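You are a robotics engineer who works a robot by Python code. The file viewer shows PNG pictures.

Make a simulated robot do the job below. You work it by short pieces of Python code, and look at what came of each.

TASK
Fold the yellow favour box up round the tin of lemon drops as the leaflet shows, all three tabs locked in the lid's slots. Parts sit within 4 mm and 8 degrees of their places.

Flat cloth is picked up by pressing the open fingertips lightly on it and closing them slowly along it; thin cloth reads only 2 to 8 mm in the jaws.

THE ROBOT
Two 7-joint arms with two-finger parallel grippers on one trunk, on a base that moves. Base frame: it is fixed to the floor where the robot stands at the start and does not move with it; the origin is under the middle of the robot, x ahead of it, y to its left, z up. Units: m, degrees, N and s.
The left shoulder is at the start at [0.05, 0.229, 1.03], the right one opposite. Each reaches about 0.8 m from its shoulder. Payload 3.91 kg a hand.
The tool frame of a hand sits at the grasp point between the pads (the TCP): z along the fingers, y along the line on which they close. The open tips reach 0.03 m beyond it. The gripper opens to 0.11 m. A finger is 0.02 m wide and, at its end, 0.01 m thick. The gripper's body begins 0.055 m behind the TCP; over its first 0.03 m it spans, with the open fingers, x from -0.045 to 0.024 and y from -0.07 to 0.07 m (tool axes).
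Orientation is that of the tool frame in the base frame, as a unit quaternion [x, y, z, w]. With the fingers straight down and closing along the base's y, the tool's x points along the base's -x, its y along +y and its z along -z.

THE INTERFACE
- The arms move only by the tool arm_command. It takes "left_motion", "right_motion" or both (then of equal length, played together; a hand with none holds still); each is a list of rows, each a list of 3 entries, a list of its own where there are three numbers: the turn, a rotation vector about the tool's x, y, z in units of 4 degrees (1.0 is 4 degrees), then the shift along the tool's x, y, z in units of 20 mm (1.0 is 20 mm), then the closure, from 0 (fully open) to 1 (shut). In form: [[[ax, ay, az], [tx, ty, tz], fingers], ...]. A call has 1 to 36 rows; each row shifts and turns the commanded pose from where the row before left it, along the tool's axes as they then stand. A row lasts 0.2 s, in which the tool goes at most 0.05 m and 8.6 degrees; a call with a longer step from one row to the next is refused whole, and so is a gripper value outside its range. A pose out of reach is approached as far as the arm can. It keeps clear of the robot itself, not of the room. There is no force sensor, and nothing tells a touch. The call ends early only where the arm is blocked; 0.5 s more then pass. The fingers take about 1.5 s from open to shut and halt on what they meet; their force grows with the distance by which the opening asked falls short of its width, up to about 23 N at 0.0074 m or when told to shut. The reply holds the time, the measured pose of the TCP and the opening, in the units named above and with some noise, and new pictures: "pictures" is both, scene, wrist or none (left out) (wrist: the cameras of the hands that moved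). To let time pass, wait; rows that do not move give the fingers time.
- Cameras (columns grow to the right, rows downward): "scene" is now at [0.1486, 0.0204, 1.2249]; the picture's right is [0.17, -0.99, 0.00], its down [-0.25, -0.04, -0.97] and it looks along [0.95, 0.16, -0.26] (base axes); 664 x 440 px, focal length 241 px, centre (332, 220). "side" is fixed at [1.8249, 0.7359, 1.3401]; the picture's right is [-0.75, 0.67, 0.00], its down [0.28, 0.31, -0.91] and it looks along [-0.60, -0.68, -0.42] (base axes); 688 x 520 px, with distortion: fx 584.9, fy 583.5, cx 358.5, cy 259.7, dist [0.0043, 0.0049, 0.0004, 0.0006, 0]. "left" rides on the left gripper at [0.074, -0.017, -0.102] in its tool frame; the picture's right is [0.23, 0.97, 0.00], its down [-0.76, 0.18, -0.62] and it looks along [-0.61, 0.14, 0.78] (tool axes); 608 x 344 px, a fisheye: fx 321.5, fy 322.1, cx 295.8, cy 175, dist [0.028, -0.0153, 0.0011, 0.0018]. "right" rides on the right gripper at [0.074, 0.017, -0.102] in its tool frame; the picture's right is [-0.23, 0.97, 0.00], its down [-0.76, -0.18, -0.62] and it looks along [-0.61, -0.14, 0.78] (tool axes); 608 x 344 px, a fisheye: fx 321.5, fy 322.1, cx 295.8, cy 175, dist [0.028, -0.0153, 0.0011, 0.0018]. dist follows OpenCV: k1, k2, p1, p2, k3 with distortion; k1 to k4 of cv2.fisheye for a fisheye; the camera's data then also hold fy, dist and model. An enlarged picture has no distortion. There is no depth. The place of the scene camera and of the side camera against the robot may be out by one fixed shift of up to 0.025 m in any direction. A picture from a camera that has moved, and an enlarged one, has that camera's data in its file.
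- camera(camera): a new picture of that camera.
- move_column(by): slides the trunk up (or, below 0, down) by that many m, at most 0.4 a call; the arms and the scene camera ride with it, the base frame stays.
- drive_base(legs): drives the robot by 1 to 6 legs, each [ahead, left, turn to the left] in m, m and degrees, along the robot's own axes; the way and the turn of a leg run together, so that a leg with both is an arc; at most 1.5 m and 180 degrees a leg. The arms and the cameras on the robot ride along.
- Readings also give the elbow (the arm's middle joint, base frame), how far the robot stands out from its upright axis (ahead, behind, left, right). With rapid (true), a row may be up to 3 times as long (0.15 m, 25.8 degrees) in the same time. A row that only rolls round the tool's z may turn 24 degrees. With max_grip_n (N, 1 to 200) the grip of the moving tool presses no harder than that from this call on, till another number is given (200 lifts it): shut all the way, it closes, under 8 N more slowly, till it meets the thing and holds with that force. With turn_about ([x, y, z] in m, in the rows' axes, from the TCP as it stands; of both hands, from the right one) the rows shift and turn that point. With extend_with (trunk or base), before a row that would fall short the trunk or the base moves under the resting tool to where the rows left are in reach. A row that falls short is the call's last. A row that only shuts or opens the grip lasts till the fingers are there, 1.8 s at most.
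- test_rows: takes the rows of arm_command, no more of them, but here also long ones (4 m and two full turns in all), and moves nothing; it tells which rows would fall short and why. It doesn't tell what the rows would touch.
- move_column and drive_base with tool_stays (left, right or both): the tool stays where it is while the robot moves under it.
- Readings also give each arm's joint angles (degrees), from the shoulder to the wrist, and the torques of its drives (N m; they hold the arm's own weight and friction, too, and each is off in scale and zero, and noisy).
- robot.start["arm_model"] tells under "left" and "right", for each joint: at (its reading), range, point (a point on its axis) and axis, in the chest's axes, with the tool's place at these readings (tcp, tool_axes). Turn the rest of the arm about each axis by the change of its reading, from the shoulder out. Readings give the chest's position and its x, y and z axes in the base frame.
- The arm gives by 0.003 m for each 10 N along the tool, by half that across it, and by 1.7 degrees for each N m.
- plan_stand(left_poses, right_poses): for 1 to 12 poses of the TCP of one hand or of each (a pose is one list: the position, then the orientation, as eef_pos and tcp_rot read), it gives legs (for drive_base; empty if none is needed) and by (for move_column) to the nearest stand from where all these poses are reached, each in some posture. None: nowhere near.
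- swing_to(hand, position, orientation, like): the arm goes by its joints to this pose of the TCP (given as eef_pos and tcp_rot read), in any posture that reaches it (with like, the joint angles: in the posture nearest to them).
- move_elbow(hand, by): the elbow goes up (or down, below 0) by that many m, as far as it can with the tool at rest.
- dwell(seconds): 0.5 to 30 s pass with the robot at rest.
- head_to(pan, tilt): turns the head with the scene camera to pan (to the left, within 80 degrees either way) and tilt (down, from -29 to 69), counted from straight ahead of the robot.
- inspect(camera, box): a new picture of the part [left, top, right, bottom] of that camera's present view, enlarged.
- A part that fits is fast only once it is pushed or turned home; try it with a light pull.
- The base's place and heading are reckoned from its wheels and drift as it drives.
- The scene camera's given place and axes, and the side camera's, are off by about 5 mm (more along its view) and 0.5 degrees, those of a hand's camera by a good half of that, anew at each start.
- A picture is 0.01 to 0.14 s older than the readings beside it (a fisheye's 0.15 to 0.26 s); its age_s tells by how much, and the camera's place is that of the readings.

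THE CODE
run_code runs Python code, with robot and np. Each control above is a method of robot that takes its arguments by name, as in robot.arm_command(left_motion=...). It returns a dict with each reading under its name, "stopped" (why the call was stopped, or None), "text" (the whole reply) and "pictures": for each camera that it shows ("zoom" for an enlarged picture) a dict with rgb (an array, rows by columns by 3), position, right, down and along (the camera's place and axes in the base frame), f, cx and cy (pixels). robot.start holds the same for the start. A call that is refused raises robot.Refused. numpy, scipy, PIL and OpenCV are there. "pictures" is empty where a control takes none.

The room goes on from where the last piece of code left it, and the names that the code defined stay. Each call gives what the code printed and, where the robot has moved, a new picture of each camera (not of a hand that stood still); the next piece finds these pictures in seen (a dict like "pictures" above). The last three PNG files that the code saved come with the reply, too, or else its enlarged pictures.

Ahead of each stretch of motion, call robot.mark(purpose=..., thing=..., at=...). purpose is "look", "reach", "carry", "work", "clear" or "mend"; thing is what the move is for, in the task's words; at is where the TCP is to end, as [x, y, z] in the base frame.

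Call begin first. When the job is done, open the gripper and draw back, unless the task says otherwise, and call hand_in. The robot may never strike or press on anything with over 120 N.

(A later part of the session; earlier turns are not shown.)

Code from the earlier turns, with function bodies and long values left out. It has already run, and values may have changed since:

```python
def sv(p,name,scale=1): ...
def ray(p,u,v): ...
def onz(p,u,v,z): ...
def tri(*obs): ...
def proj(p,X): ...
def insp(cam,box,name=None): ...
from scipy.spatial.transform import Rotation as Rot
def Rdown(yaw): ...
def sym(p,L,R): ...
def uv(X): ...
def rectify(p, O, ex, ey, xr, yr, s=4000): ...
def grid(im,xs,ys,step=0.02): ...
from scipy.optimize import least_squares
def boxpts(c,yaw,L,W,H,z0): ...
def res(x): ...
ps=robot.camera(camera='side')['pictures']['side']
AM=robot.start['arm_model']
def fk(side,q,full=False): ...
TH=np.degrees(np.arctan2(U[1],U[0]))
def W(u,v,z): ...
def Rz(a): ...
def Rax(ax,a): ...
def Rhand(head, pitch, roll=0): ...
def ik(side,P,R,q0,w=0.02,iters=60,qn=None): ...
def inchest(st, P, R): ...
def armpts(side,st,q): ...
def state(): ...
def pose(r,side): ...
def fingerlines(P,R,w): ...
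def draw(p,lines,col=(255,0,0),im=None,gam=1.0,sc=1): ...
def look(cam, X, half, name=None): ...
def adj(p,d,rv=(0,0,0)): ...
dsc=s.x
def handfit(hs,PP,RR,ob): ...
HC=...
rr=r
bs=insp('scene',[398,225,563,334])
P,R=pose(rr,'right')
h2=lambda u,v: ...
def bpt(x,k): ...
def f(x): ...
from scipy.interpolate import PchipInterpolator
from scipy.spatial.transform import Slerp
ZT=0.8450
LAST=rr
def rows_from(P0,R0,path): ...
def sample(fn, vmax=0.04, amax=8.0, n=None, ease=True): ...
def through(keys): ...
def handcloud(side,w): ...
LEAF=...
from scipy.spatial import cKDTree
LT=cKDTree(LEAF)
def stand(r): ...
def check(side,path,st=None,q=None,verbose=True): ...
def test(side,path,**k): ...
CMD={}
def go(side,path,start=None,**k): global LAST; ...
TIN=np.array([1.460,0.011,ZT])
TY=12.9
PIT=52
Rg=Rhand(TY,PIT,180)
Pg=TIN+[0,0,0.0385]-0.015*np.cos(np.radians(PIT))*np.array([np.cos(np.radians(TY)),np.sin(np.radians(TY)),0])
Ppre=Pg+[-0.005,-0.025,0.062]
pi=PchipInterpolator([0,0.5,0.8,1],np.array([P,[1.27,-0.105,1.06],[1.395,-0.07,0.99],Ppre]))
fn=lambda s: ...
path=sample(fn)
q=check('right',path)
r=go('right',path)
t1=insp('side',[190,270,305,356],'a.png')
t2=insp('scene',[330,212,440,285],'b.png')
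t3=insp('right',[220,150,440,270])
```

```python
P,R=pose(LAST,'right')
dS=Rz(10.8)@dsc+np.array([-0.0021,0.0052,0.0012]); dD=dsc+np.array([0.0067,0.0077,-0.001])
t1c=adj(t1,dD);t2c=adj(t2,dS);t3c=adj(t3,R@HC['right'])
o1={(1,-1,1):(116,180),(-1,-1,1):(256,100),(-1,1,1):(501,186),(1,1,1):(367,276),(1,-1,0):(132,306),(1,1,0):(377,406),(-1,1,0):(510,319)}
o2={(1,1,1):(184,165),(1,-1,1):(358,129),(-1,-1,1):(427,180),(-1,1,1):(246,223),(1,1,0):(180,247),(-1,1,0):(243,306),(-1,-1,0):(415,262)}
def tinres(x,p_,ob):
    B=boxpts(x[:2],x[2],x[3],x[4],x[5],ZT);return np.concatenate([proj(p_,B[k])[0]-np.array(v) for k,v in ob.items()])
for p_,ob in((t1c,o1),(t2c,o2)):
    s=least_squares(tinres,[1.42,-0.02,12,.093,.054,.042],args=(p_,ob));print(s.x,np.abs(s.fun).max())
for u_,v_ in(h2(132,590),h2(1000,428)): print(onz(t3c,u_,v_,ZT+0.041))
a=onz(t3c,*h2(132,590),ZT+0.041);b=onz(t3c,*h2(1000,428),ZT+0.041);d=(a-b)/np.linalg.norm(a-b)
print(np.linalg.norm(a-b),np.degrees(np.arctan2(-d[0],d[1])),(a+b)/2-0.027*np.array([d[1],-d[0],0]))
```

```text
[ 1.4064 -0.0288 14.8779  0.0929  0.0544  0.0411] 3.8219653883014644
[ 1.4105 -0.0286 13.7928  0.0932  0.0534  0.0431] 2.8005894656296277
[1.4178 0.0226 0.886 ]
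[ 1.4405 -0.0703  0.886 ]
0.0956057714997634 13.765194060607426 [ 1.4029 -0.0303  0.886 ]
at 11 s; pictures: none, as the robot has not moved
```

```python
TIN=np.array([1.4055,-0.0297,ZT]);TY=14.0;PIT=55
Rg=Rhand(TY,PIT,180);Pg=TIN+[0,0,0.0395]-0.015*np.cos(np.radians(PIT))*np.array([np.cos(np.radians(TY)),np.sin(np.radians(TY)),0]);print(Pg)
Ppre=Pg+[-0.008,-0.002,0.04]
path=sample(through([(0,P,R,0),(0.6,Ppre+[0.006,0.004,0.014],Rg,0),(1,Ppre,Rg,0)]),vmax=0.025)
check('right',path+[(Pg,Rg,0)])
robot.mark(purpose='reach',thing='tin of lemon drops',at=list(Pg))
r=go('right',path)
P,R=pose(LAST,'right')
def boxlines(c,yaw,L,Wd,H,z0):
    B=boxpts(c,yaw,L,Wd,H,z0);return [(B[a],B[b]) for a in B for b in B if a<b and sum(x!=y for x,y in zip(a,b))==1]
def hcam(side,p): return adj(p,pose(LAST,side)[1]@HC[side])
p=hcam('right',robot.camera(camera='right')['pictures']['right'])
sv(draw(p,boxlines(TIN,TY,.0935,.054,.042,ZT),sc=2),'a.png')
```

```text
[ 1.3972 -0.0318  0.8845]
0 [102.  52. -98.  75. -98.  59.  24.] err 0.000 0.0 leaf hand 0.051 arm 0.046 table 0.069 elbow [0.2574 0.036  1.0721]
3 [  95.   60.  -87.   87. -103.   65.   26.] err 0.000 0.0 leaf hand 0.057 arm 0.067 table 0.049 elbow [ 0.2471 -0.0047  1.0451]
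4 [  89.   59.  -87.   85. -106.   60.   27.] err 0.000 0.0 leaf hand 0.047 arm 0.070 table 0.009 elbow [0.2495 0.0007 1.0288]
right rows 4 stopped None t 12.1 P [ 1.3902 -0.0339  0.9242] err mm [ 1.  -0.1 -0.3] deg [ 0.2  0.1 -0.2] w 0.11 q [110.5, 59.3, -109.9, 87.0, -94.9, 56.6, 27.7]
at 12 s; pictures: scene, right, side, a.png
```

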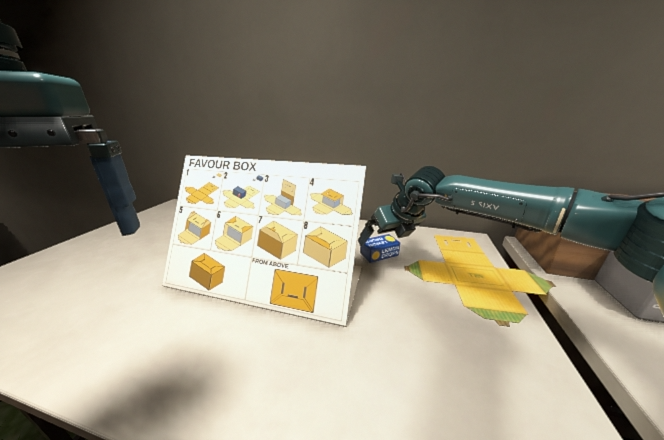

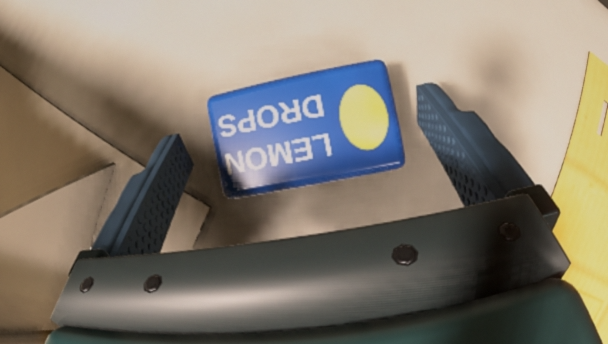

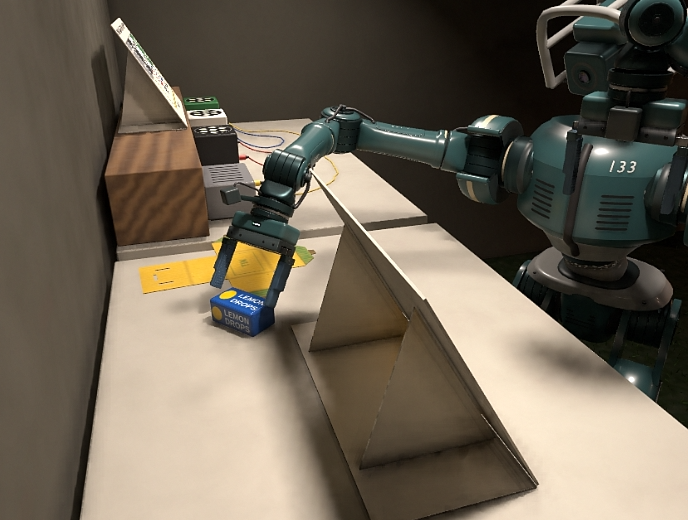

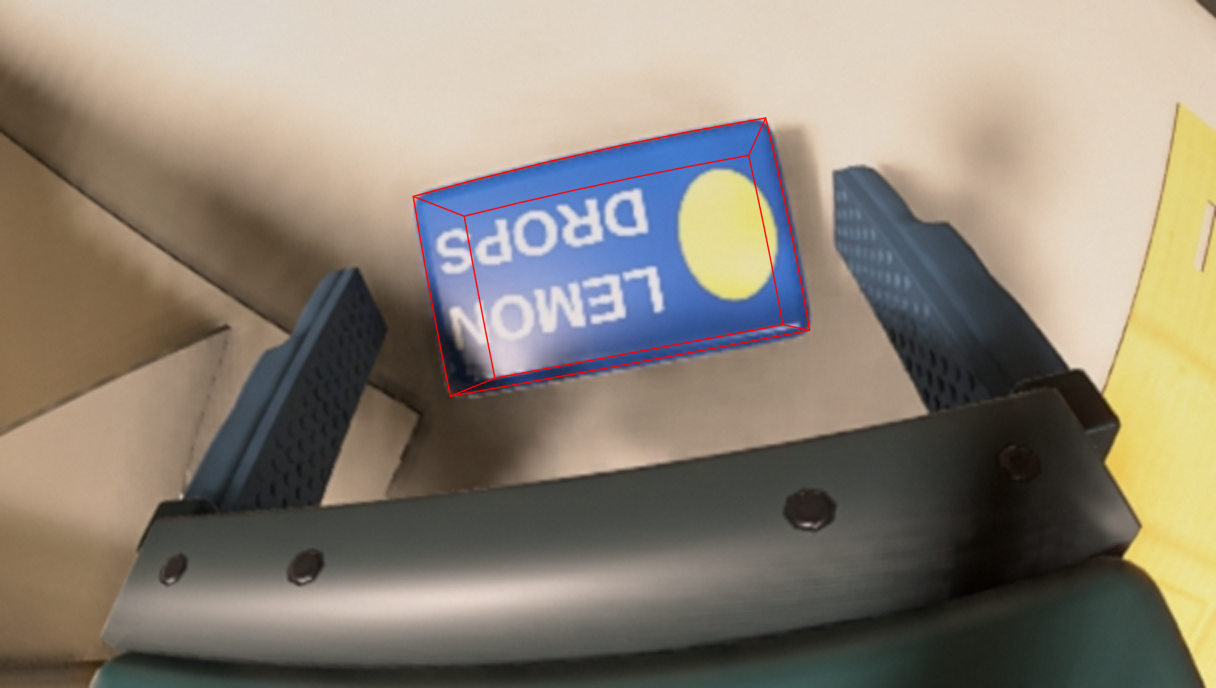

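```python
Pg=Pg+[-0.0008,0,0]
path=sample(through([(0,P,R,0),(1,Pg,Rg,0)]),vmax=0.018)+[(Pg,Rg,0),(Pg,Rg,1)]
r=go('right',path,max_grip_n=20)
P,R=pose(LAST,'right')
print(LAST['right_joint torques'])
if 0.085<LAST['right_grip_width']<0.098:
    tin_in=R.T@(TIN+[0,0,0]-P)
    BL=np.array([1.2818,-0.229,0.8465]);BY=-19.25
    Rp=Rhand(BY,PIT,180);Pp=BL-Rp@tin_in
    path=sample(through([(0,P,R,1),(0.2,P+[-0.005,-0.01,0.03],R,1),(0.8,Pp+[0.01,0.02,0.035],Rp,1),(1,Pp+[0,0,0.012],Rp,1)]),vmax=0.03,amax=6)
    check('right',path)
    robot.mark(purpose='carry',thing='tin of lemon drops',at=list(Pp))
    r=go('right',path);P,R=pose(LAST,'right')
    h=hcam('right',insp('right',[160,0,440,280]));sv(h,'a.png',2)
    print(LAST['right_joint torques'])
```

```text
right rows 6 stopped None t 14.3 P [ 1.3951 -0.0321  0.8848] err mm [-1.3 -0.3  0.3] deg [0.1 0.3 0.2] w 0.0946 q [105.7, 58.4, -110.6, 85.6, -96.7, 51.8, 27.9]
[9.73, -2.44, 8.72, -1.48, -0.47, -0.49, -0.01]
0 [  99.   60.  -99.   86. -100.   58.   27.] err 0.000 0.0 leaf hand 0.070 arm 0.070 table 0.023 elbow [ 0.2476 -0.0018  1.0559]
3 [  94.   69.  -87.   94. -108.   68.   37.] err 0.000 0.0 leaf hand 0.089 arm 0.107 table 0.043 elbow [ 0.2281 -0.0449  1.0407]
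6 [  89.   80.  -81.  103. -112.   72.   44.] err 0.000 0.0 leaf hand 0.144 arm 0.168 table 0.045 elbow [ 0.1916 -0.0962  1.0332]
9 [  82.   90.  -75.  106. -114.   72.   49.] err 0.000 0.0 leaf hand 0.204 arm 0.222 table 0.035 elbow [ 0.1543 -0.1321  1.0332]
10 [  78.   91.  -74.  107. -115.   70.   50.] err 0.000 0.0 leaf hand 0.211 arm 0.228 table 0.023 elbow [ 0.1496 -0.1358  1.0336]
right rows 11 stopped None t 17.0 P [ 1.2686 -0.2247  0.9004] err mm [-3.1  0.4  2.2] deg [-0.3 -0.2 -0.2] w 0.0946 q [114.7, 91.5, -109.7, 107.4, -115.4, 70.9, 49.6]
[5.07, -4.72, 9.09, -0.56, -0.86, -0.43, -0.05]
at 17 s; pictures: scene, right, side, a.png
```

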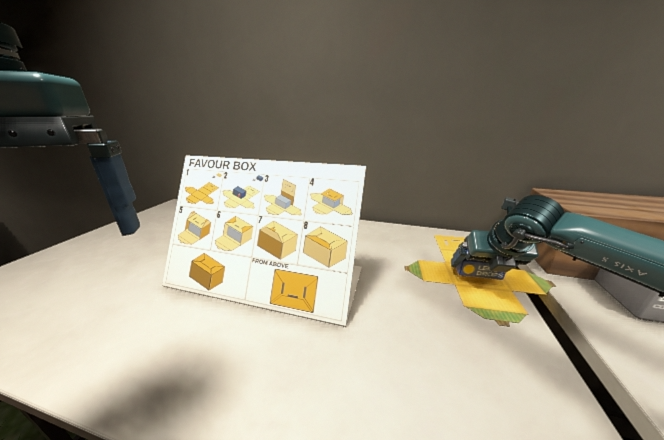

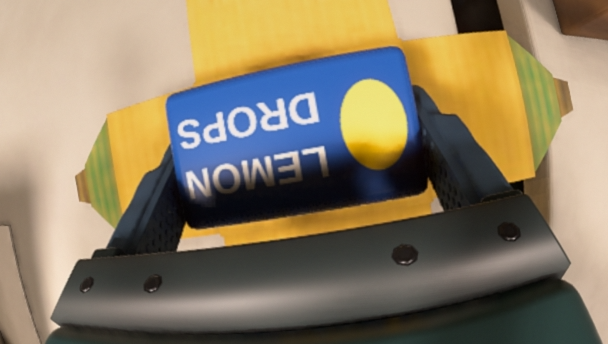

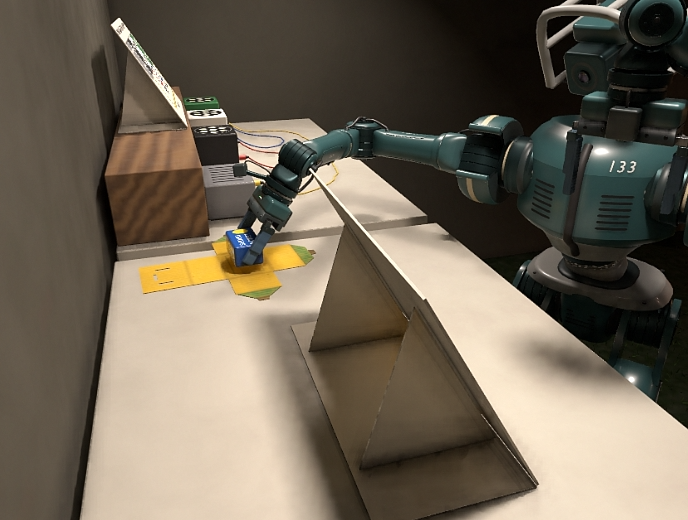

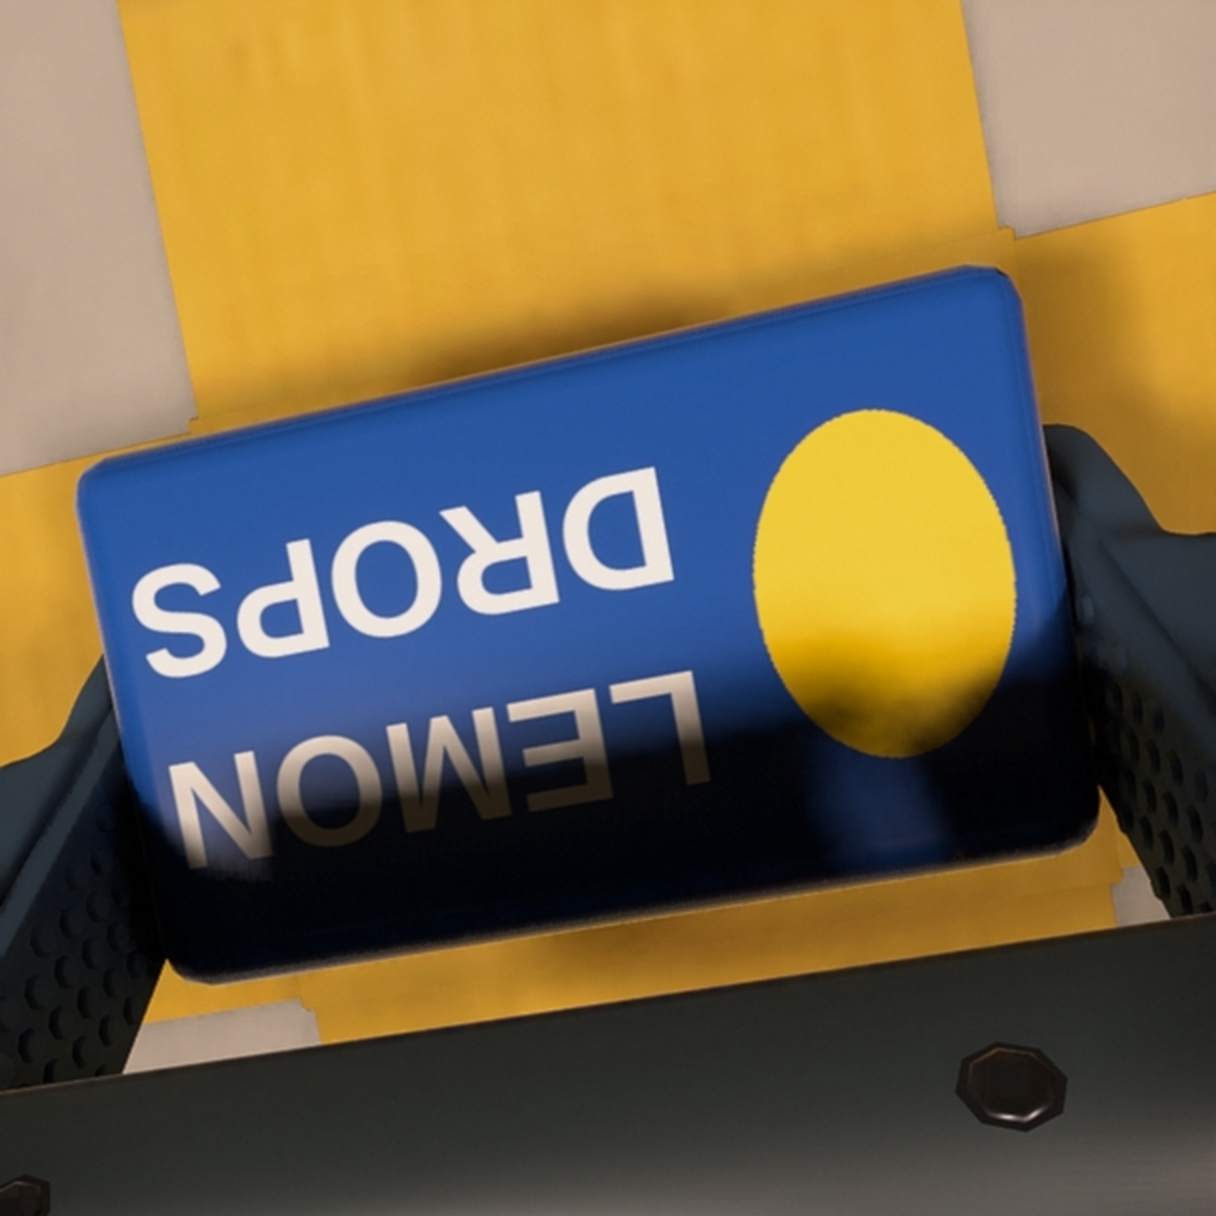

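```python
CAMOFF={}
def campose(side,n=6):
    Ps=[];Rs=[]
    for i in range(n):
        p=robot.camera(camera=side)['pictures'][side];Ps.append(p['position']);Rs.append(np.array([p['right'],p['down'],p['along']]).T)
    return np.mean(Ps,0),Rot.from_matrix(Rs).mean().as_matrix(),np.std(Ps,0)
for sd in('left','right'):
    p=robot.start['pictures'][sd];P_,R_=pose(robot.start,sd)
    CAMOFF[sd]=(R_.T@(np.array(p['position'])-P_),R_.T@np.array([p['right'],p['down'],p['along']]).T);print(CAMOFF[sd][0])
def now(side):
    pc_,Rc,sd=campose(side,2);Rt=Rot.from_matrix(Rc@CAMOFF[side][1].T).as_matrix();return pc_-Rt@CAMOFF[side][0],Rt
print(now('right')[0],P,campose('right')[2])
cs=[h2(190,419),h2(1014,228),h2(1123,881),h2(301,1007)]
md=[(45.3,60.6),(45.3,-60.6),(-45.3,-60.6),(-45.3,60.6)]
s=least_squares(lambda x:np.concatenate([proj(h,x[:3]+Rz(x[3])@np.array([*m,0])/1000)[0]-c for m,c in zip(md,cs)]),[1.28,-0.23,0.846,-19]);print('base',s.x,s.fun.round(1));bfit=s.x
ts=[h2(74,466),h2(1015,257),h2(1105,842),h2(176,988)]
s=least_squares(lambda x:np.concatenate([proj(h,x[:3]+Rz(x[3])@np.array([np.sign(m[0])*x[4]/2,np.sign(m[1])*0.0945/2,0]))[0]-c for m,c in zip(md,ts)]),[1.28,-0.23,0.9,-19,0.054]);print('tin',s.x,s.fun.round(1))
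print('tin by grasp',P+R@tin_in)
a=insp('side',[190,220,305,306]);b=insp('scene',[425,235,535,308])
sv(np.hstack([a['rgb'][:440],b['rgb']]),'a.png')
```

```text
[ 0.0727 -0.0157 -0.1025]
[ 0.0731  0.0168 -0.1007]
[ 1.2682 -0.2236  0.8995] [ 1.2686 -0.2247  0.9004] [0. 0. 0.]
base [  1.2793  -0.2302   0.8488 -19.7465] [-1.   0.2  0.7  0.1 -0.6 -0.   0.8 -0.2]
tin [  1.2778  -0.2269   0.9042 -19.9897   0.055 ] [ 0.1  0.3 -0.7 -0.2  0.8  0.6 -0.1 -0.8]
tin by grasp [ 1.2788 -0.2288  0.8607]
at 17 s; pictures: a.png
```

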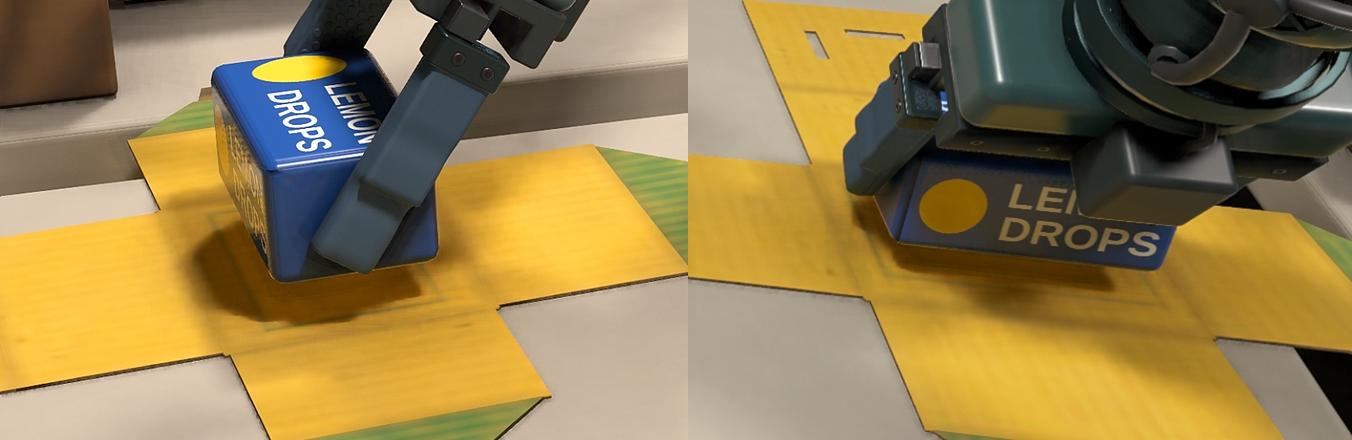

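```python
Rn=Rz(0.3)@R
path=sample(through([(0,P,R,1),(0.5,P+[0.0015,-0.0033,-0.006],Rn,1),(1,P+[0.0015,-0.0033,-0.0135],Rn,1)]),vmax=0.005)+[(P+[0.0015,-0.0033,-0.0135],Rn,1)]
r=go('right',path);P,R=pose(LAST,'right')
h=hcam('right',insp('right',[160,0,440,280]));sv(h,'a.png',2)
a=insp('side',[190,220,305,306]);b=insp('scene',[425,235,535,308])
sv(np.hstack([a['rgb'][:440],b['rgb']]),'b.png')
```

```text
right rows 5 stopped None t 18.1 P [ 1.2722 -0.2273  0.8858] err mm [ 2.1  0.7 -1.1] deg [-0.  -0.  -0.3] w 0.0946 q [113.1, 91.3, -110.6, 106.5, -116.2, 68.4, 49.9]
at 18 s; pictures: scene, right, side, a.png, b.png
```

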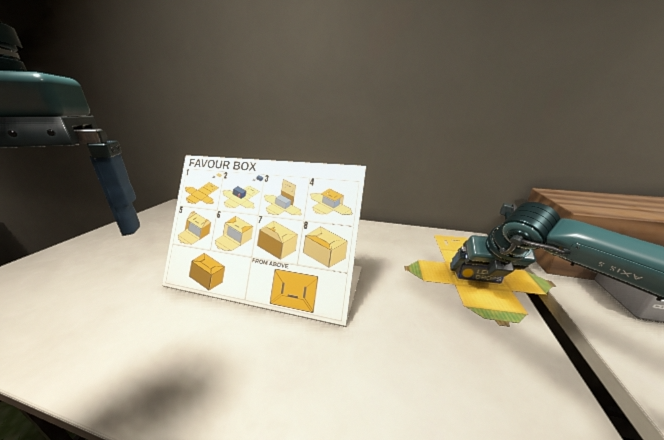

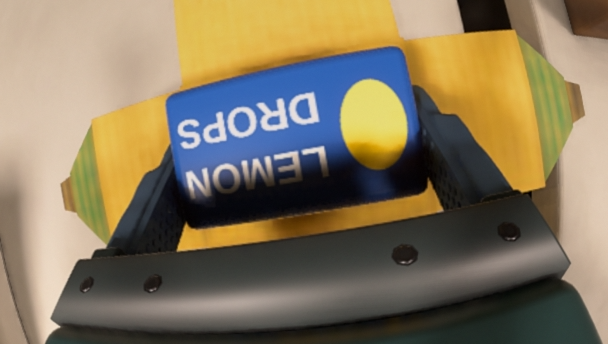

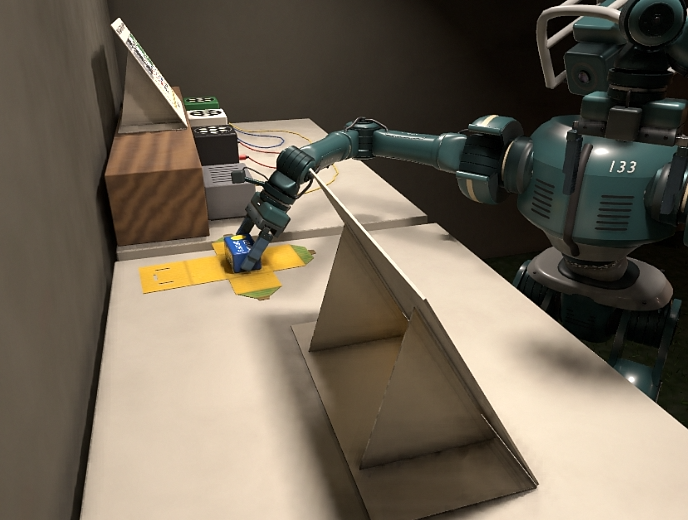

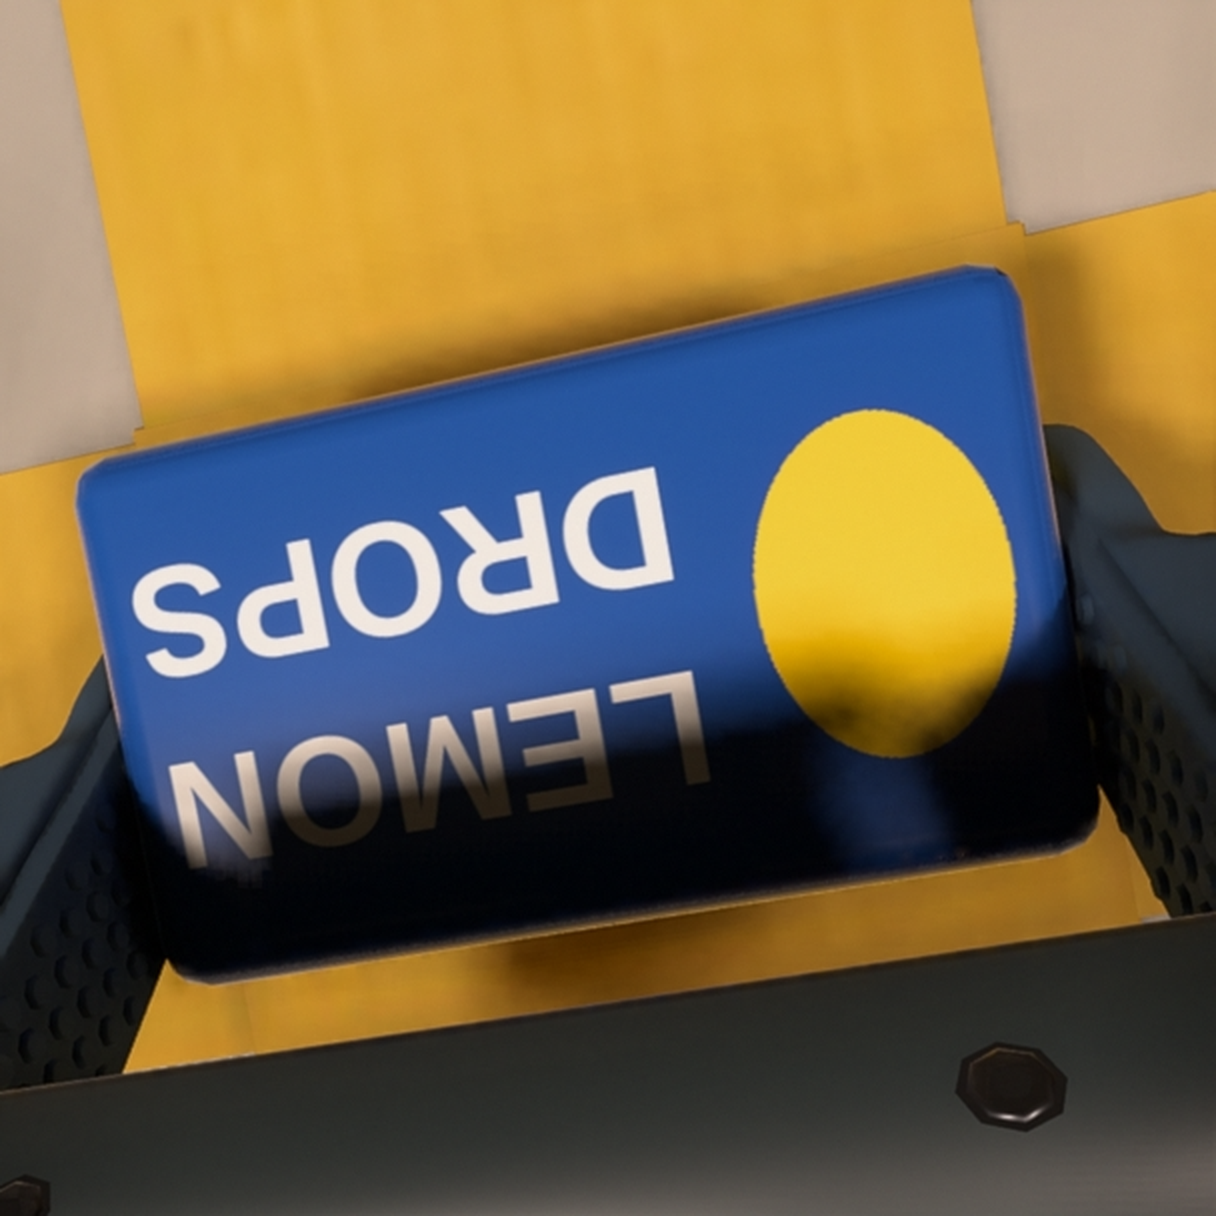

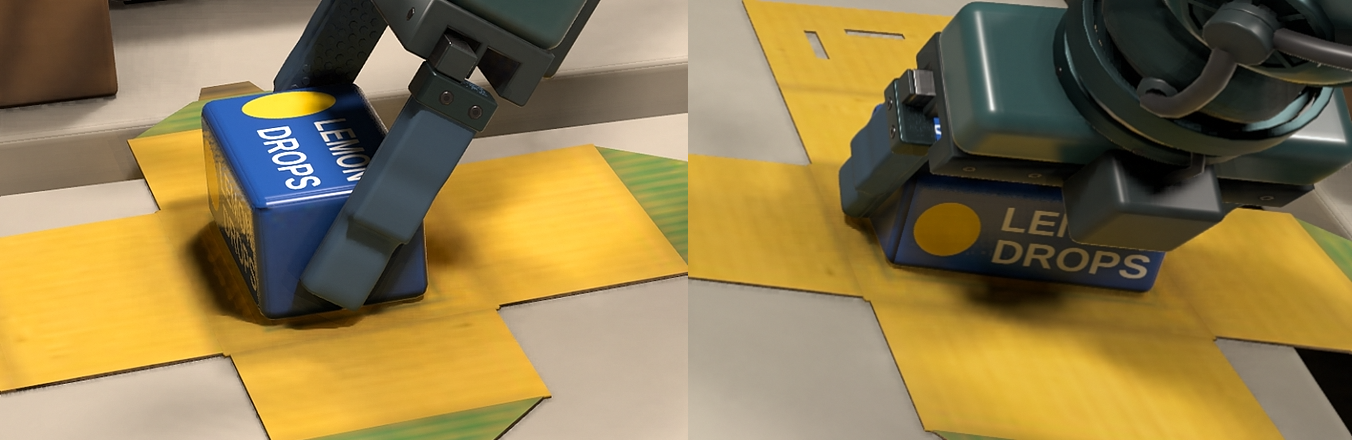

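```python
cs=[h2(134,429),h2(1024,223)]
s=least_squares(lambda x:np.concatenate([proj(h,x[:3]+Rz(x[3])@np.array([*m,0])/1000)[0]-c for m,c in zip(md,cs)]+[proj(h,x[:3]+Rz(x[3])@np.array([-.0437,.0606,0]))[0][1:]-h2(250,1052)[1]]),[1.28,-0.23,0.846,-19]);print('base',s.x,s.fun.round(1));bfit=s.x
s=least_squares(lambda x:np.concatenate([proj(h,x[:3]+Rz(x[3])@np.array([np.sign(m[0])*x[4]/2,np.sign(m[1])*0.0945/2,0]))[0]-c for m,c in zip(md,ts)]),[1.28,-0.23,0.9,-19,0.054]);print('tin',s.x,s.fun.round(1))
print('offset in blank frame',Rz(bfit[3]).T@(s.x[:3]-bfit[:3]))
ac=adj(a,dD)
ob={'RF':(129,141),'FR':(597,146),'LN':(551,397)}
cs={(45.3,60.6):(230,354),(-45.3,60.6):(499,307),(45.3,-60.6):(158,211),(43.7,-128.6):(129,141),(-112.6,-59):(597,146),(-43.7,128.6):(551,397)}
s=least_squares(lambda x:np.concatenate([proj(ac,np.r_[x[:2],0.8465]+Rz(x[2])@np.array([*m,0])/1000)[0]-c for m,c in cs.items()]),[1.28,-0.23,-19]);print('base side',s.x,s.fun.round(1));b2=s.x
im=draw(ac,boxlines(b2[:2],b2[2],.0945,.055,.043,0.8465),sc=2);sv(im,'a.png')
```

```text
base [  1.2806  -0.2303   0.849  -19.579 ] [-0.4  0.6  0.4 -0.  -0.7]
tin [  1.282   -0.2305   0.8911 -19.919    0.055 ] [ 0.1  0.2 -0.8 -0.   0.9  0.5 -0.1 -0.7]
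offset in blank frame [0.0015 0.0003 0.0421]
base side [  1.2823  -0.228  -19.235 ] [-3.9  0.8  2.1  0.8  0.8  0.4  1.2 -0.8 -1.6 -0.8  1.6 -0.9]
at 18 s; pictures: a.png
```

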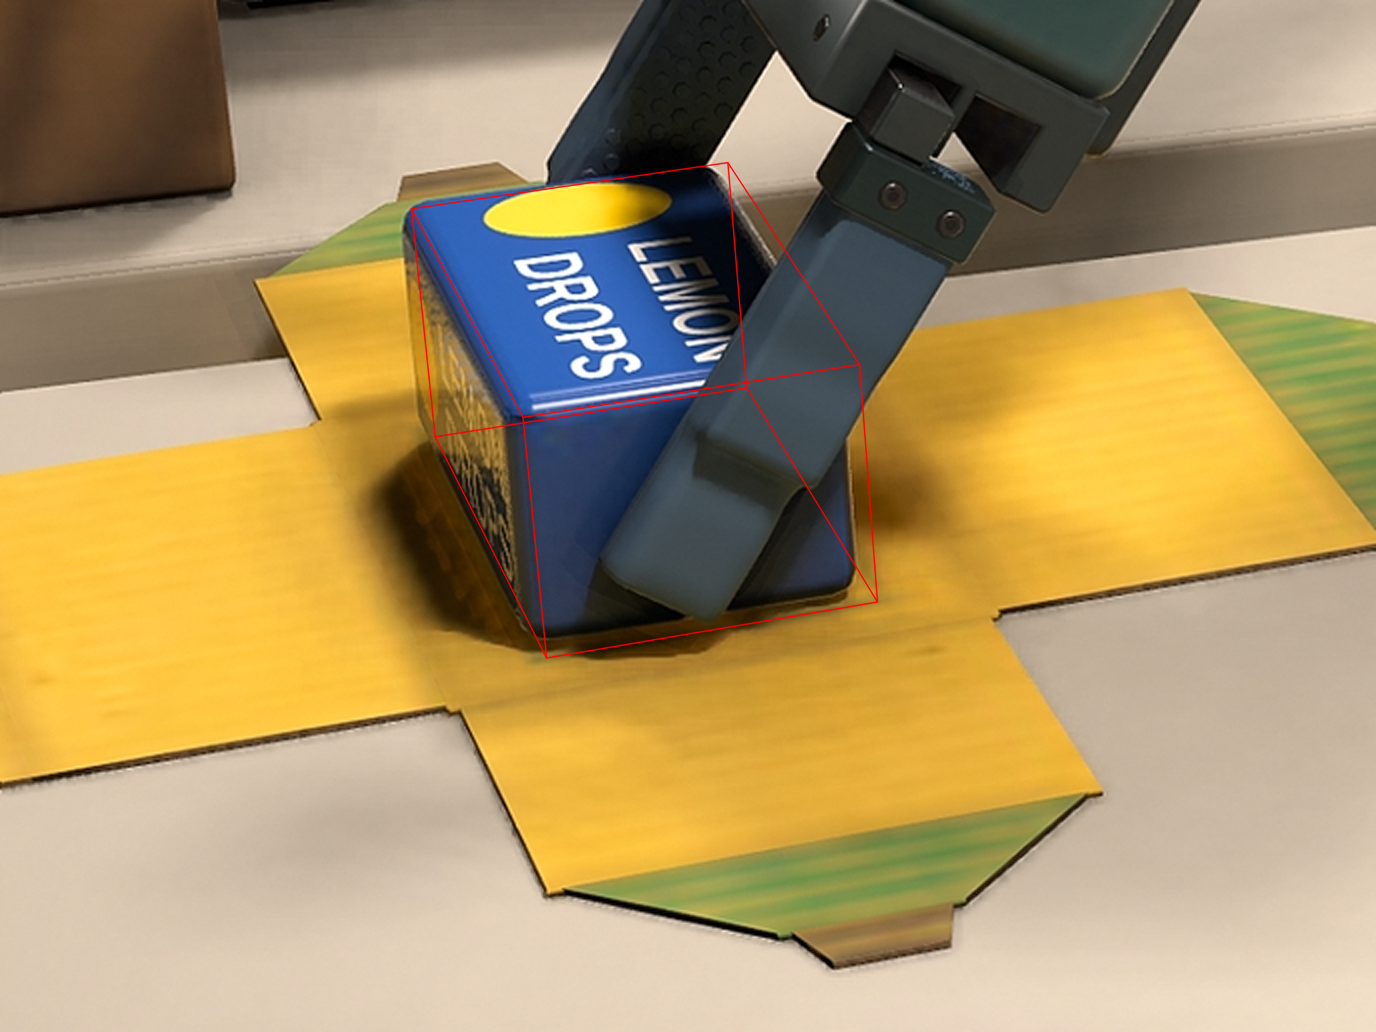

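```python
ex_,ey_,ez_=np.eye(3)
# chains: name -> (outward direction in the box frame, hinge distance, panel lengths)
CH={'back':(ex_,0.0455,[0.0655,0.089]),'front':(-ex_,0.0455,[0.0675,0.0273,0.0122]),'near':(ey_,0.0608,[0.0678,0.0275,0.0122]),'far':(-ey_,0.0608,[0.0678,0.0275,0.0122])}
def chain(nm,ang):
    o,d,Ls=CH[nm];p=o*d-ez_*0.0006;t=0;pts=[p];dirs=[]
    for L,a in zip(Ls,list(ang)+[0,0,0]):
        t+=np.radians(a);e=o*np.cos(t)+ez_*np.sin(t);p=p+L*e;pts.append(p);dirs.append(e)
    return pts,dirs
def B2W(B,p,Rm=None):
    Rb=Rz(B[3]);return (np.array(B[:3])+Rb@p) if Rm is None else (np.array(B[:3])+Rb@p,Rb@Rm)
def frame(z,x): z=z/np.linalg.norm(z);x=x-z*(x@z);x/=np.linalg.norm(x);return np.array([x,np.cross(z,x),z]).T
def lidpose(B,w,l,psi=40,r=0.074,depth=0.009,cam=1):
    pts,ds=chain('back',[w,l]);e=ds[1];c,s_=np.cos(np.radians(psi)),np.sin(np.radians(psi))
    Rm=frame(-ey_*c-e*s_,cam*e);tip=pts[1]+r*e+ey_*(0.059-depth)
    return B2W(B,tip-0.03*Rm[:,2],Rm)
def tabpose(B,nm,ang,zdir,cam=1,gap=0.0025,over=0.011):
    pts,ds=chain(nm,ang);e=ds[2];Rm=frame(zdir,cam*e);tip=pts[2]+(gap+0.01)*e+zdir*over
    return B2W(B,tip-0.03*Rm[:,2],Rm)
def best_ik(side,st,Pp,Rp,seed):
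    res=[]
    for d7 in(0,120,-120):
        q0=np.array(seed,float);q0[6]=d7
        q,e,a=ik(side,*inchest(st,Pp,Rp),q0,iters=50);rg=np.array(AM[side]['range']);res.append((e*100+a/10-np.minimum(q-rg[:,0],rg[:,1]-q).min()/500,q))
    return min(res,key=lambda x:x[0])[1]
def run(side,st,poses,seed,label):
    q=best_ik(side,st,*poses[0],seed);print(label)
    for i,(Pp,Rp) in enumerate(poses):
        q,e,a=ik(side,*inchest(st,Pp,Rp),q,iters=30)
        if i%4==0 or i==len(poses)-1:
            U_=np.array([uv(c) for c in Pp+handcloud(side,0.002)@Rp.T]);on=U_[U_[:,0]>-0.003]
            el=fk(side,q,True)[2]
            print('  ',q.round(),'%.3f %.0f'%(e,a),'tbl %.3f'%((on[:,2].min()-ZT) if len(on) else 9),'elb',el[3].round(2),'wr',el[5].round(2))
v0=0.30;B0=[*W(0.039,v0,0.8465),TH+90]
for st in[(-0.42,0.07,32,1.03),(-0.42,0.07,32,1.13)]:
    print(st)
    run('left',st,[lidpose(B0,w,0) for w in np.linspace(0,90,7)]+[lidpose(B0,90,l) for l in np.linspace(15,105,7)],[20,40,-20,90,0,0,0],'lid')
    run('right',st,[tabpose(B0,'near',a,ex_,-1) for a in np.r_[np.linspace([0,0,0],[10,0,105],7),np.linspace([20,10,100],[80,55,90],7)]],[20,40,-20,90,0,0,0],'near')
    run('right',st,[tabpose(B0,'far',a,ex_,1) for a in np.linspace([70,0,0],[60,40,105],9)],[20,40,-20,90,0,0,0],'far')
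    run('left',st,[tabpose(B0,'front',a,-ey_,1) for a in np.linspace([60,0,0],[75,45,105],9)],[20,40,-20,90,0,0,0],'front')
```

```text
(-0.42, 0.07, 32, 1.03)
lid
   [ 45.  47. -52.  78. -25.  49.  -6.] 0.000 0 tbl 9.000 elb [ 0.22  0.44 -0.15] wr [ 0.5   0.34 -0.18]
   [ 89.  53. -77. 111. -91.  45.  42.] 0.000 0 tbl 9.000 elb [ 0.25  0.46 -0.  ] wr [0.42 0.23 0.06]
   [ 119.   18. -101.  122. -125.   81.   65.] 0.000 0 tbl 9.000 elb [0.32 0.31 0.14] wr [0.29 0.01 0.07]
   [ 118.  -23. -129.  111. -135.  110.   59.] 0.001 0 tbl 9.000 elb [0.3  0.09 0.12] wr [ 0.24 -0.08 -0.12]
   [ 109.  -23. -137.  107. -145.  115.   50.] 0.021 4 tbl 9.000 elb [0.32 0.1  0.08] wr [ 0.25 -0.06 -0.17]
near
   [ 26.  41. -66. 130. -20. -19. -31.] 0.000 0 tbl 9.000 elb [ 0.16 -0.42 -0.22] wr [ 0.26 -0.14 -0.18]
   [ 16.  36. -51. 132.  16. -21.   7.] 0.000 0 tbl 9.000 elb [ 0.14 -0.4  -0.25] wr [ 0.27 -0.14 -0.16]
   [ 12.  26. -33. 133.  45. -33.  47.] 0.000 0 tbl 9.000 elb [ 0.12 -0.36 -0.27] wr [ 0.29 -0.16 -0.12]
   [ 15.  18. -19. 125.  63. -45.  93.] 0.000 0 tbl 0.039 elb [ 0.14 -0.32 -0.28] wr [ 0.35 -0.19 -0.1 ]
   [ 15.  17. -16. 122.  67. -48. 104.] 0.000 0 tbl 0.029 elb [ 0.15 -0.31 -0.28] wr [ 0.36 -0.2  -0.11]
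far
   [ 49.  44. -46.  94. -57.  26. -38.] 0.000 0 tbl 0.051 elb [ 0.23 -0.43 -0.14] wr [ 0.48 -0.28 -0.08]
   [ 41.  40. -36.  98. -72.  30. -96.] 0.000 0 tbl 0.030 elb [ 0.22 -0.42 -0.17] wr [ 0.47 -0.27 -0.09]
   [  32.   28.  -20.   98.  -86.   42. -163.] 0.000 0 tbl 0.008 elb [ 0.21 -0.37 -0.23] wr [ 0.47 -0.27 -0.1 ]
front
   [  73.   12.  -94.  117.  -18.  -74. -122.] 0.000 0 tbl 0.077 elb [ 0.34  0.27 -0.09] wr [ 0.28 -0.02 -0.09]
   [ 46.  14. -67. 119. -20. -60. -68.] 0.000 0 tbl 0.079 elb [ 0.27  0.28 -0.21] wr [ 0.3   0.01 -0.09]
   [ 26.   7. -50. 118. -17. -48.  -9.] 0.000 0 tbl 0.062 elb [ 0.2   0.25 -0.27] wr [ 0.31  0.03 -0.1 ]
(-0.42, 0.07, 32, 1.13)
lid
   [ 54.  43. -83.  62.   5.  56. -34.] 0.000 0 tbl 9.000 elb [ 0.25  0.42 -0.14] wr [ 0.5   0.34 -0.28]
   [  98.   53. -107.  111.  -97.   22.   46.] 0.000 0 tbl 9.000 elb [0.25 0.46 0.02] wr [ 0.42  0.23 -0.04]
   [ 106.   15. -110.  123. -142.   82.   74.] 0.000 0 tbl 9.000 elb [0.34 0.29 0.08] wr [ 0.29  0.01 -0.03]
   [  96.  -23. -138.  101. -150.  115.   58.] 0.005 1 tbl 9.000 elb [0.33 0.1  0.01] wr [ 0.24 -0.07 -0.22]
   [  87.  -23. -146.   93. -158.  115.   48.] 0.028 6 tbl 9.000 elb [ 0.33  0.1  -0.03] wr [ 0.25 -0.06 -0.28]
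near
   [  6.  33. -54. 114. -37.   0. -29.] 0.000 0 tbl 9.000 elb [ 0.09 -0.39 -0.27] wr [ 0.26 -0.14 -0.28]
   [  9.  35. -55. 118.   4.  -3.  10.] 0.000 0 tbl 9.000 elb [ 0.1  -0.39 -0.26] wr [ 0.27 -0.14 -0.26]
   [ 13.  37. -49. 121.  42.  -8.  47.] 0.000 0 tbl 9.000 elb [ 0.12 -0.4  -0.25] wr [ 0.29 -0.16 -0.22]
   [ 20.  39. -45. 115.  86. -11.  75.] 0.000 0 tbl 0.039 elb [ 0.15 -0.41 -0.23] wr [ 0.35 -0.19 -0.2 ]
   [ 18.  37. -40. 112.  96. -15.  80.] 0.000 0 tbl 0.029 elb [ 0.14 -0.41 -0.24] wr [ 0.36 -0.2  -0.21]
far
   [ 51.  46. -66.  86.  -8.  23. -89.] 0.000 0 tbl 0.051 elb [ 0.23 -0.44 -0.14] wr [ 0.48 -0.28 -0.18]
   [  32.   35.  -35.   89.  -58.   31. -122.] 0.000 0 tbl 0.030 elb [ 0.2  -0.4  -0.21] wr [ 0.47 -0.27 -0.19]
   [  21.   13.   -7.   88.  -89.   53. -172.] 0.000 11 tbl 0.008 elb [ 0.18 -0.3  -0.28] wr [ 0.47 -0.27 -0.2 ]
front
   [  53.   13.  -92.  108.  -37.  -63. -122.] 0.000 0 tbl 0.077 elb [ 0.29  0.28 -0.19] wr [ 0.28 -0.02 -0.19]
   [ 30.  14. -67. 110. -37. -45. -62.] 0.000 0 tbl 0.079 elb [ 0.21  0.29 -0.26] wr [ 0.3   0.01 -0.19]
   [ 13.   7. -48. 109. -30. -30.  -4.] 0.000 0 tbl 0.062 elb [ 0.13  0.25 -0.3 ] wr [ 0.31  0.03 -0.2 ]
at 18 s; pictures: none, as the robot has not moved
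```

```python
def lidpose(B,w,l,al=0,gap=0.0,r=0.06,depth=0.015,cam=1):
    pts,ds=chain('back',[w,l]);e=ds[1];n=np.cross(ey_,e)   # n: the lid's outer face
    Rm=frame(-ey_*np.cos(np.radians(al))-n*np.sin(np.radians(al)),cam*e)
    ny=Rm[:,1]*np.sign(Rm[:,1]@n)
    tip=pts[1]+r*e+ey_*(0.059-depth)-ny*gap/2
    return B2W(B,tip-0.03*Rm[:,2],Rm)
for st in[(-0.46,0.16,18,1.08),(-0.44,0.13,22,1.03)]:
    print(st)
    run('left',st,[lidpose(B0,w,0) for w in np.linspace(0,90,7)]+[lidpose(B0,90,l,al=np.clip(l-60,0,30),gap=0.012*(l>60)) for l in np.linspace(15,105,7)],[20,40,-20,90,0,0,0],'lid')
    run('right',st,[tabpose(B0,'near',a,ex_,-1) for a in np.r_[np.linspace([0,0,0],[10,0,105],7),np.linspace([20,10,100],[80,55,90],7)]],[20,40,-20,90,0,0,0],'near')
    run('right',st,[tabpose(B0,'far',a,ex_,1) for a in np.linspace([70,0,0],[60,40,105],9)],[20,40,-20,90,0,0,0],'far')
    run('left',st,[tabpose(B0,'front',a,-ey_,1) for a in np.linspace([60,0,0],[75,45,105],9)],[20,40,-20,90,0,0,0],'front')
    run('right',st,[tabpose(B0,'front',a,-ey_,1) for a in np.linspace([60,0,0],[75,45,105],9)],[20,40,-20,90,0,0,0],'front R')
    run('right',st,[(W(0.15,v0,0.90),Rhand(TH,105,180))]+[(W(0.07,v0,0.94),Rhand(TH,70,180))],[90,50,-90,90,-90,90,30],'down')
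```

```text
(-0.46, 0.16, 18, 1.08)
lid
   [ -5.  18. -14. 116.   8. -16. -81.] 0.000 0 tbl 9.000 elb [ 0.04  0.32 -0.3 ] wr [ 0.32  0.22 -0.23]
   [ 19.  35. -41. 131. -20. -48. -96.] 0.000 0 tbl 9.000 elb [ 0.15  0.4  -0.24] wr [ 0.3   0.16 -0.13]
   [  58.   32.  -86.  130.  -28.  -78. -128.] 0.000 0 tbl 9.000 elb [ 0.28  0.37 -0.15] wr [ 0.27  0.08 -0.12]
   [ 115.   11. -125.  126.   28.  -71. -147.] 0.000 0 tbl 0.071 elb [0.33 0.27 0.12] wr [ 0.29  0.04 -0.06]
   [ 119.   -0. -131.  123.   34.  -75. -150.] 0.000 0 tbl 0.052 elb [0.33 0.21 0.14] wr [ 0.28  0.01 -0.08]
near
   [ 24.  44. -64. 119. -38.   8. -12.] 0.000 0 tbl 9.000 elb [ 0.15 -0.43 -0.21] wr [ 0.29 -0.17 -0.23]
   [ 34.  47. -72. 121.  -1.   4.  34.] 0.000 0 tbl 9.000 elb [ 0.18 -0.44 -0.18] wr [ 0.3  -0.17 -0.21]
   [ 50.  50. -80. 121.  37.   5.  76.] 0.000 0 tbl 9.000 elb [ 0.21 -0.45 -0.14] wr [ 0.33 -0.18 -0.17]
   [  81.   48. -108.  111.   59.   22.  134.] 0.000 0 tbl 0.039 elb [ 0.27 -0.45 -0.04] wr [ 0.4  -0.2  -0.15]
   [  87.   46. -116.  107.   62.   27.  150.] 0.000 0 tbl 0.029 elb [ 0.28 -0.44 -0.02] wr [ 0.41 -0.21 -0.16]
far
   [ 67.  37. -76.  73. -10.  38. -79.] 0.000 0 tbl 0.051 elb [ 0.29 -0.4  -0.1 ] wr [ 0.55 -0.25 -0.13]
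   [  48.   31.  -44.   77.  -49.   44. -124.] 0.000 0 tbl 0.030 elb [ 0.26 -0.37 -0.17] wr [ 0.53 -0.25 -0.14]
   [  35.    8.   -8.   77.  -87.   67. -172.] 0.000 11 tbl 0.008 elb [ 0.24 -0.27 -0.24] wr [ 0.53 -0.24 -0.15]
front
   [  59.    7.  -90.  107.  -29.  -81. -125.] 0.000 0 tbl 0.077 elb [ 0.32  0.25 -0.16] wr [ 0.29 -0.05 -0.14]
   [ 34.   8. -65. 112. -38. -63. -66.] 0.000 0 tbl 0.079 elb [ 0.23  0.25 -0.25] wr [ 0.3  -0.01 -0.14]
   [ 21.   5. -53. 112. -40. -51.   6.] 0.000 0 tbl 0.062 elb [ 0.17  0.24 -0.28] wr [ 0.31  0.01 -0.15]
front R
   [ 11.   6. -44. 122. -63. -73. -98.] 0.000 0 tbl 0.077 elb [ 0.13 -0.25 -0.3 ] wr [ 0.29 -0.05 -0.14]
   [  42.   17.  -72.  116.  -46. -102. -162.] 0.000 0 tbl 0.079 elb [ 0.26 -0.3  -0.22] wr [ 0.3  -0.01 -0.14]
   [ 114.  -14. -143.  111.   42. -106. -159.] 0.000 0 tbl 0.062 elb [ 0.33 -0.14  0.11] wr [ 0.31  0.01 -0.15]
down
   [ 91. -13. -90.   2. -82. 101.  34.] 0.024 2 tbl 0.023 elb [ 0.35 -0.14  0.  ] wr [ 0.64 -0.08  0.01]
   [ 80. -23. -94.   2. -87.  90. -78.] 0.152 124 tbl 0.063 elb [ 0.32 -0.09 -0.05] wr [ 0.6   0.02 -0.1 ]
(-0.44, 0.13, 22, 1.03)
lid
   [  0.  25. -14. 122.  14. -23. -79.] 0.000 0 tbl 9.000 elb [ 0.07  0.35 -0.28] wr [ 0.33  0.24 -0.18]
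   [ 30.  41. -42. 135.  -8. -51. -95.] 0.000 0 tbl 9.000 elb [ 0.18  0.42 -0.2 ] wr [ 0.3   0.18 -0.08]
   [  71.   35.  -88.  136.  -16.  -78. -125.] 0.000 0 tbl 9.000 elb [ 0.3   0.39 -0.09] wr [ 0.27  0.09 -0.07]
   [ 126.   14. -125.  131.   34.  -63. -149.] 0.000 0 tbl 0.071 elb [0.3  0.29 0.17] wr [ 0.28  0.05 -0.01]
   [ 130.    3. -129.  129.   38.  -67. -152.] 0.000 0 tbl 0.052 elb [0.29 0.23 0.19] wr [ 0.27  0.03 -0.03]
near
   [ 35.  46. -73. 129. -24.  -8. -20.] 0.000 0 tbl 9.000 elb [ 0.18 -0.44 -0.18] wr [ 0.27 -0.15 -0.18]
   [ 32.  46. -65. 130.  17.  -9.  17.] 0.000 0 tbl 9.000 elb [ 0.18 -0.44 -0.19] wr [ 0.28 -0.16 -0.16]
   [ 32.  44. -53. 130.  55. -16.  54.] 0.000 0 tbl 9.000 elb [ 0.18 -0.43 -0.19] wr [ 0.31 -0.17 -0.12]
   [ 32.  39. -41. 120.  87. -25.  89.] 0.000 0 tbl 0.039 elb [ 0.2  -0.41 -0.2 ] wr [ 0.37 -0.19 -0.1 ]
   [ 31.  37. -38. 116.  92. -28.  99.] 0.000 0 tbl 0.029 elb [ 0.2  -0.41 -0.21] wr [ 0.39 -0.2  -0.11]
far
   [ 74.  44. -80.  85.  -6.  28. -76.] 0.000 0 tbl 0.051 elb [ 0.28 -0.43 -0.06] wr [ 0.52 -0.25 -0.08]
   [  54.   39.  -51.   89.  -48.   33. -115.] 0.000 0 tbl 0.030 elb [ 0.26 -0.41 -0.14] wr [ 0.51 -0.25 -0.09]
   [  36.   19.  -18.   89.  -83.   55. -170.] 0.000 0 tbl 0.008 elb [ 0.24 -0.32 -0.23] wr [ 0.5  -0.25 -0.1 ]
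front
   [  69.    9.  -90.  115.  -20.  -83. -126.] 0.000 0 tbl 0.077 elb [ 0.34  0.26 -0.11] wr [ 0.28 -0.04 -0.09]
   [ 41.  10. -65. 119. -28. -68. -70.] 0.000 0 tbl 0.079 elb [ 0.26  0.26 -0.23] wr [ 0.29 -0.   -0.09]
   [ 25.   5. -51. 120. -29. -56.  -3.] 0.000 0 tbl 0.062 elb [ 0.19  0.24 -0.28] wr [ 0.3   0.02 -0.1 ]
front R
   [  16.    1.  -45.  126.  -65.  -82. -107.] 0.000 0 tbl 0.077 elb [ 0.15 -0.22 -0.29] wr [ 0.28 -0.04 -0.09]
   [  48.   13.  -70.  119.  -45. -111. -169.] 0.000 0 tbl 0.079 elb [ 0.28 -0.28 -0.2 ] wr [ 0.29 -0.   -0.09]
   [ 125.  -16. -139.  114.   53. -103. -160.] 0.000 0 tbl 0.062 elb [ 0.3  -0.13  0.16] wr [ 0.3   0.02 -0.1 ]
down
   [ 95. -13. -90.   2. -79. 106.  39.] 0.013 1 tbl 0.023 elb [ 0.35 -0.14  0.03] wr [ 0.64 -0.09  0.06]
   [  76.  -23. -100.    2.  -92.   95.  -69.] 0.224 123 tbl 0.063 elb [ 0.32 -0.09 -0.07] wr [ 0.59  0.02 -0.13]
at 18 s; pictures: none, as the robot has not moved
```

```python
BL=np.array([1.2808,-0.2300,0.8472]);BY=-19.4
exb=Rz(BY)[:,0];eyb=Rz(BY)[:,1]
hf=hcam('right',insp('right',[400,0,608,208]))
i1,xs,ys=rectify(hf,BL+[0,0,0.0015],exb,eyb,(-0.1,0.12),(-0.22,0.0),3000)
i2,_,_=rectify(adj(bs,dS),BL,exb,eyb,(-0.1,0.12),(-0.22,0.0),3000)
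sv(np.hstack([grid(i1,xs,ys),grid(i2,xs,ys)]),'a.png')
psd=adj(robot.start['pictures']['side'],dD)
for nm,(a,b) in {'block bottom front':((208,236),(598,390/2*0+195)),}.items():
    X=onz(psd,208,236,ZT);print(nm,uv(X),Rz(BY).T@(X-BL))
    o,d=ray(psd,201,163);t=np.linalg.norm(X[:2]-o[:2])/np.linalg.norm(d[:2]);print('top',o+d*t)
X=onz(psd,256,216,ZT);print('grey box',Rz(BY).T@(X-BL));X=onz(psd,209,220,ZT);print('grey box',Rz(BY).T@(X-BL))
```

```text
block bottom front [ 0.533  -0.0782  0.845 ] [ 0.045  -0.176  -0.0022]
top [ 1.262  -0.4096  1.0143]
grey box [-0.0857 -0.2626 -0.0022]
grey box [ 0.0261 -0.2785 -0.0022]
at 18 s; pictures: a.png
```

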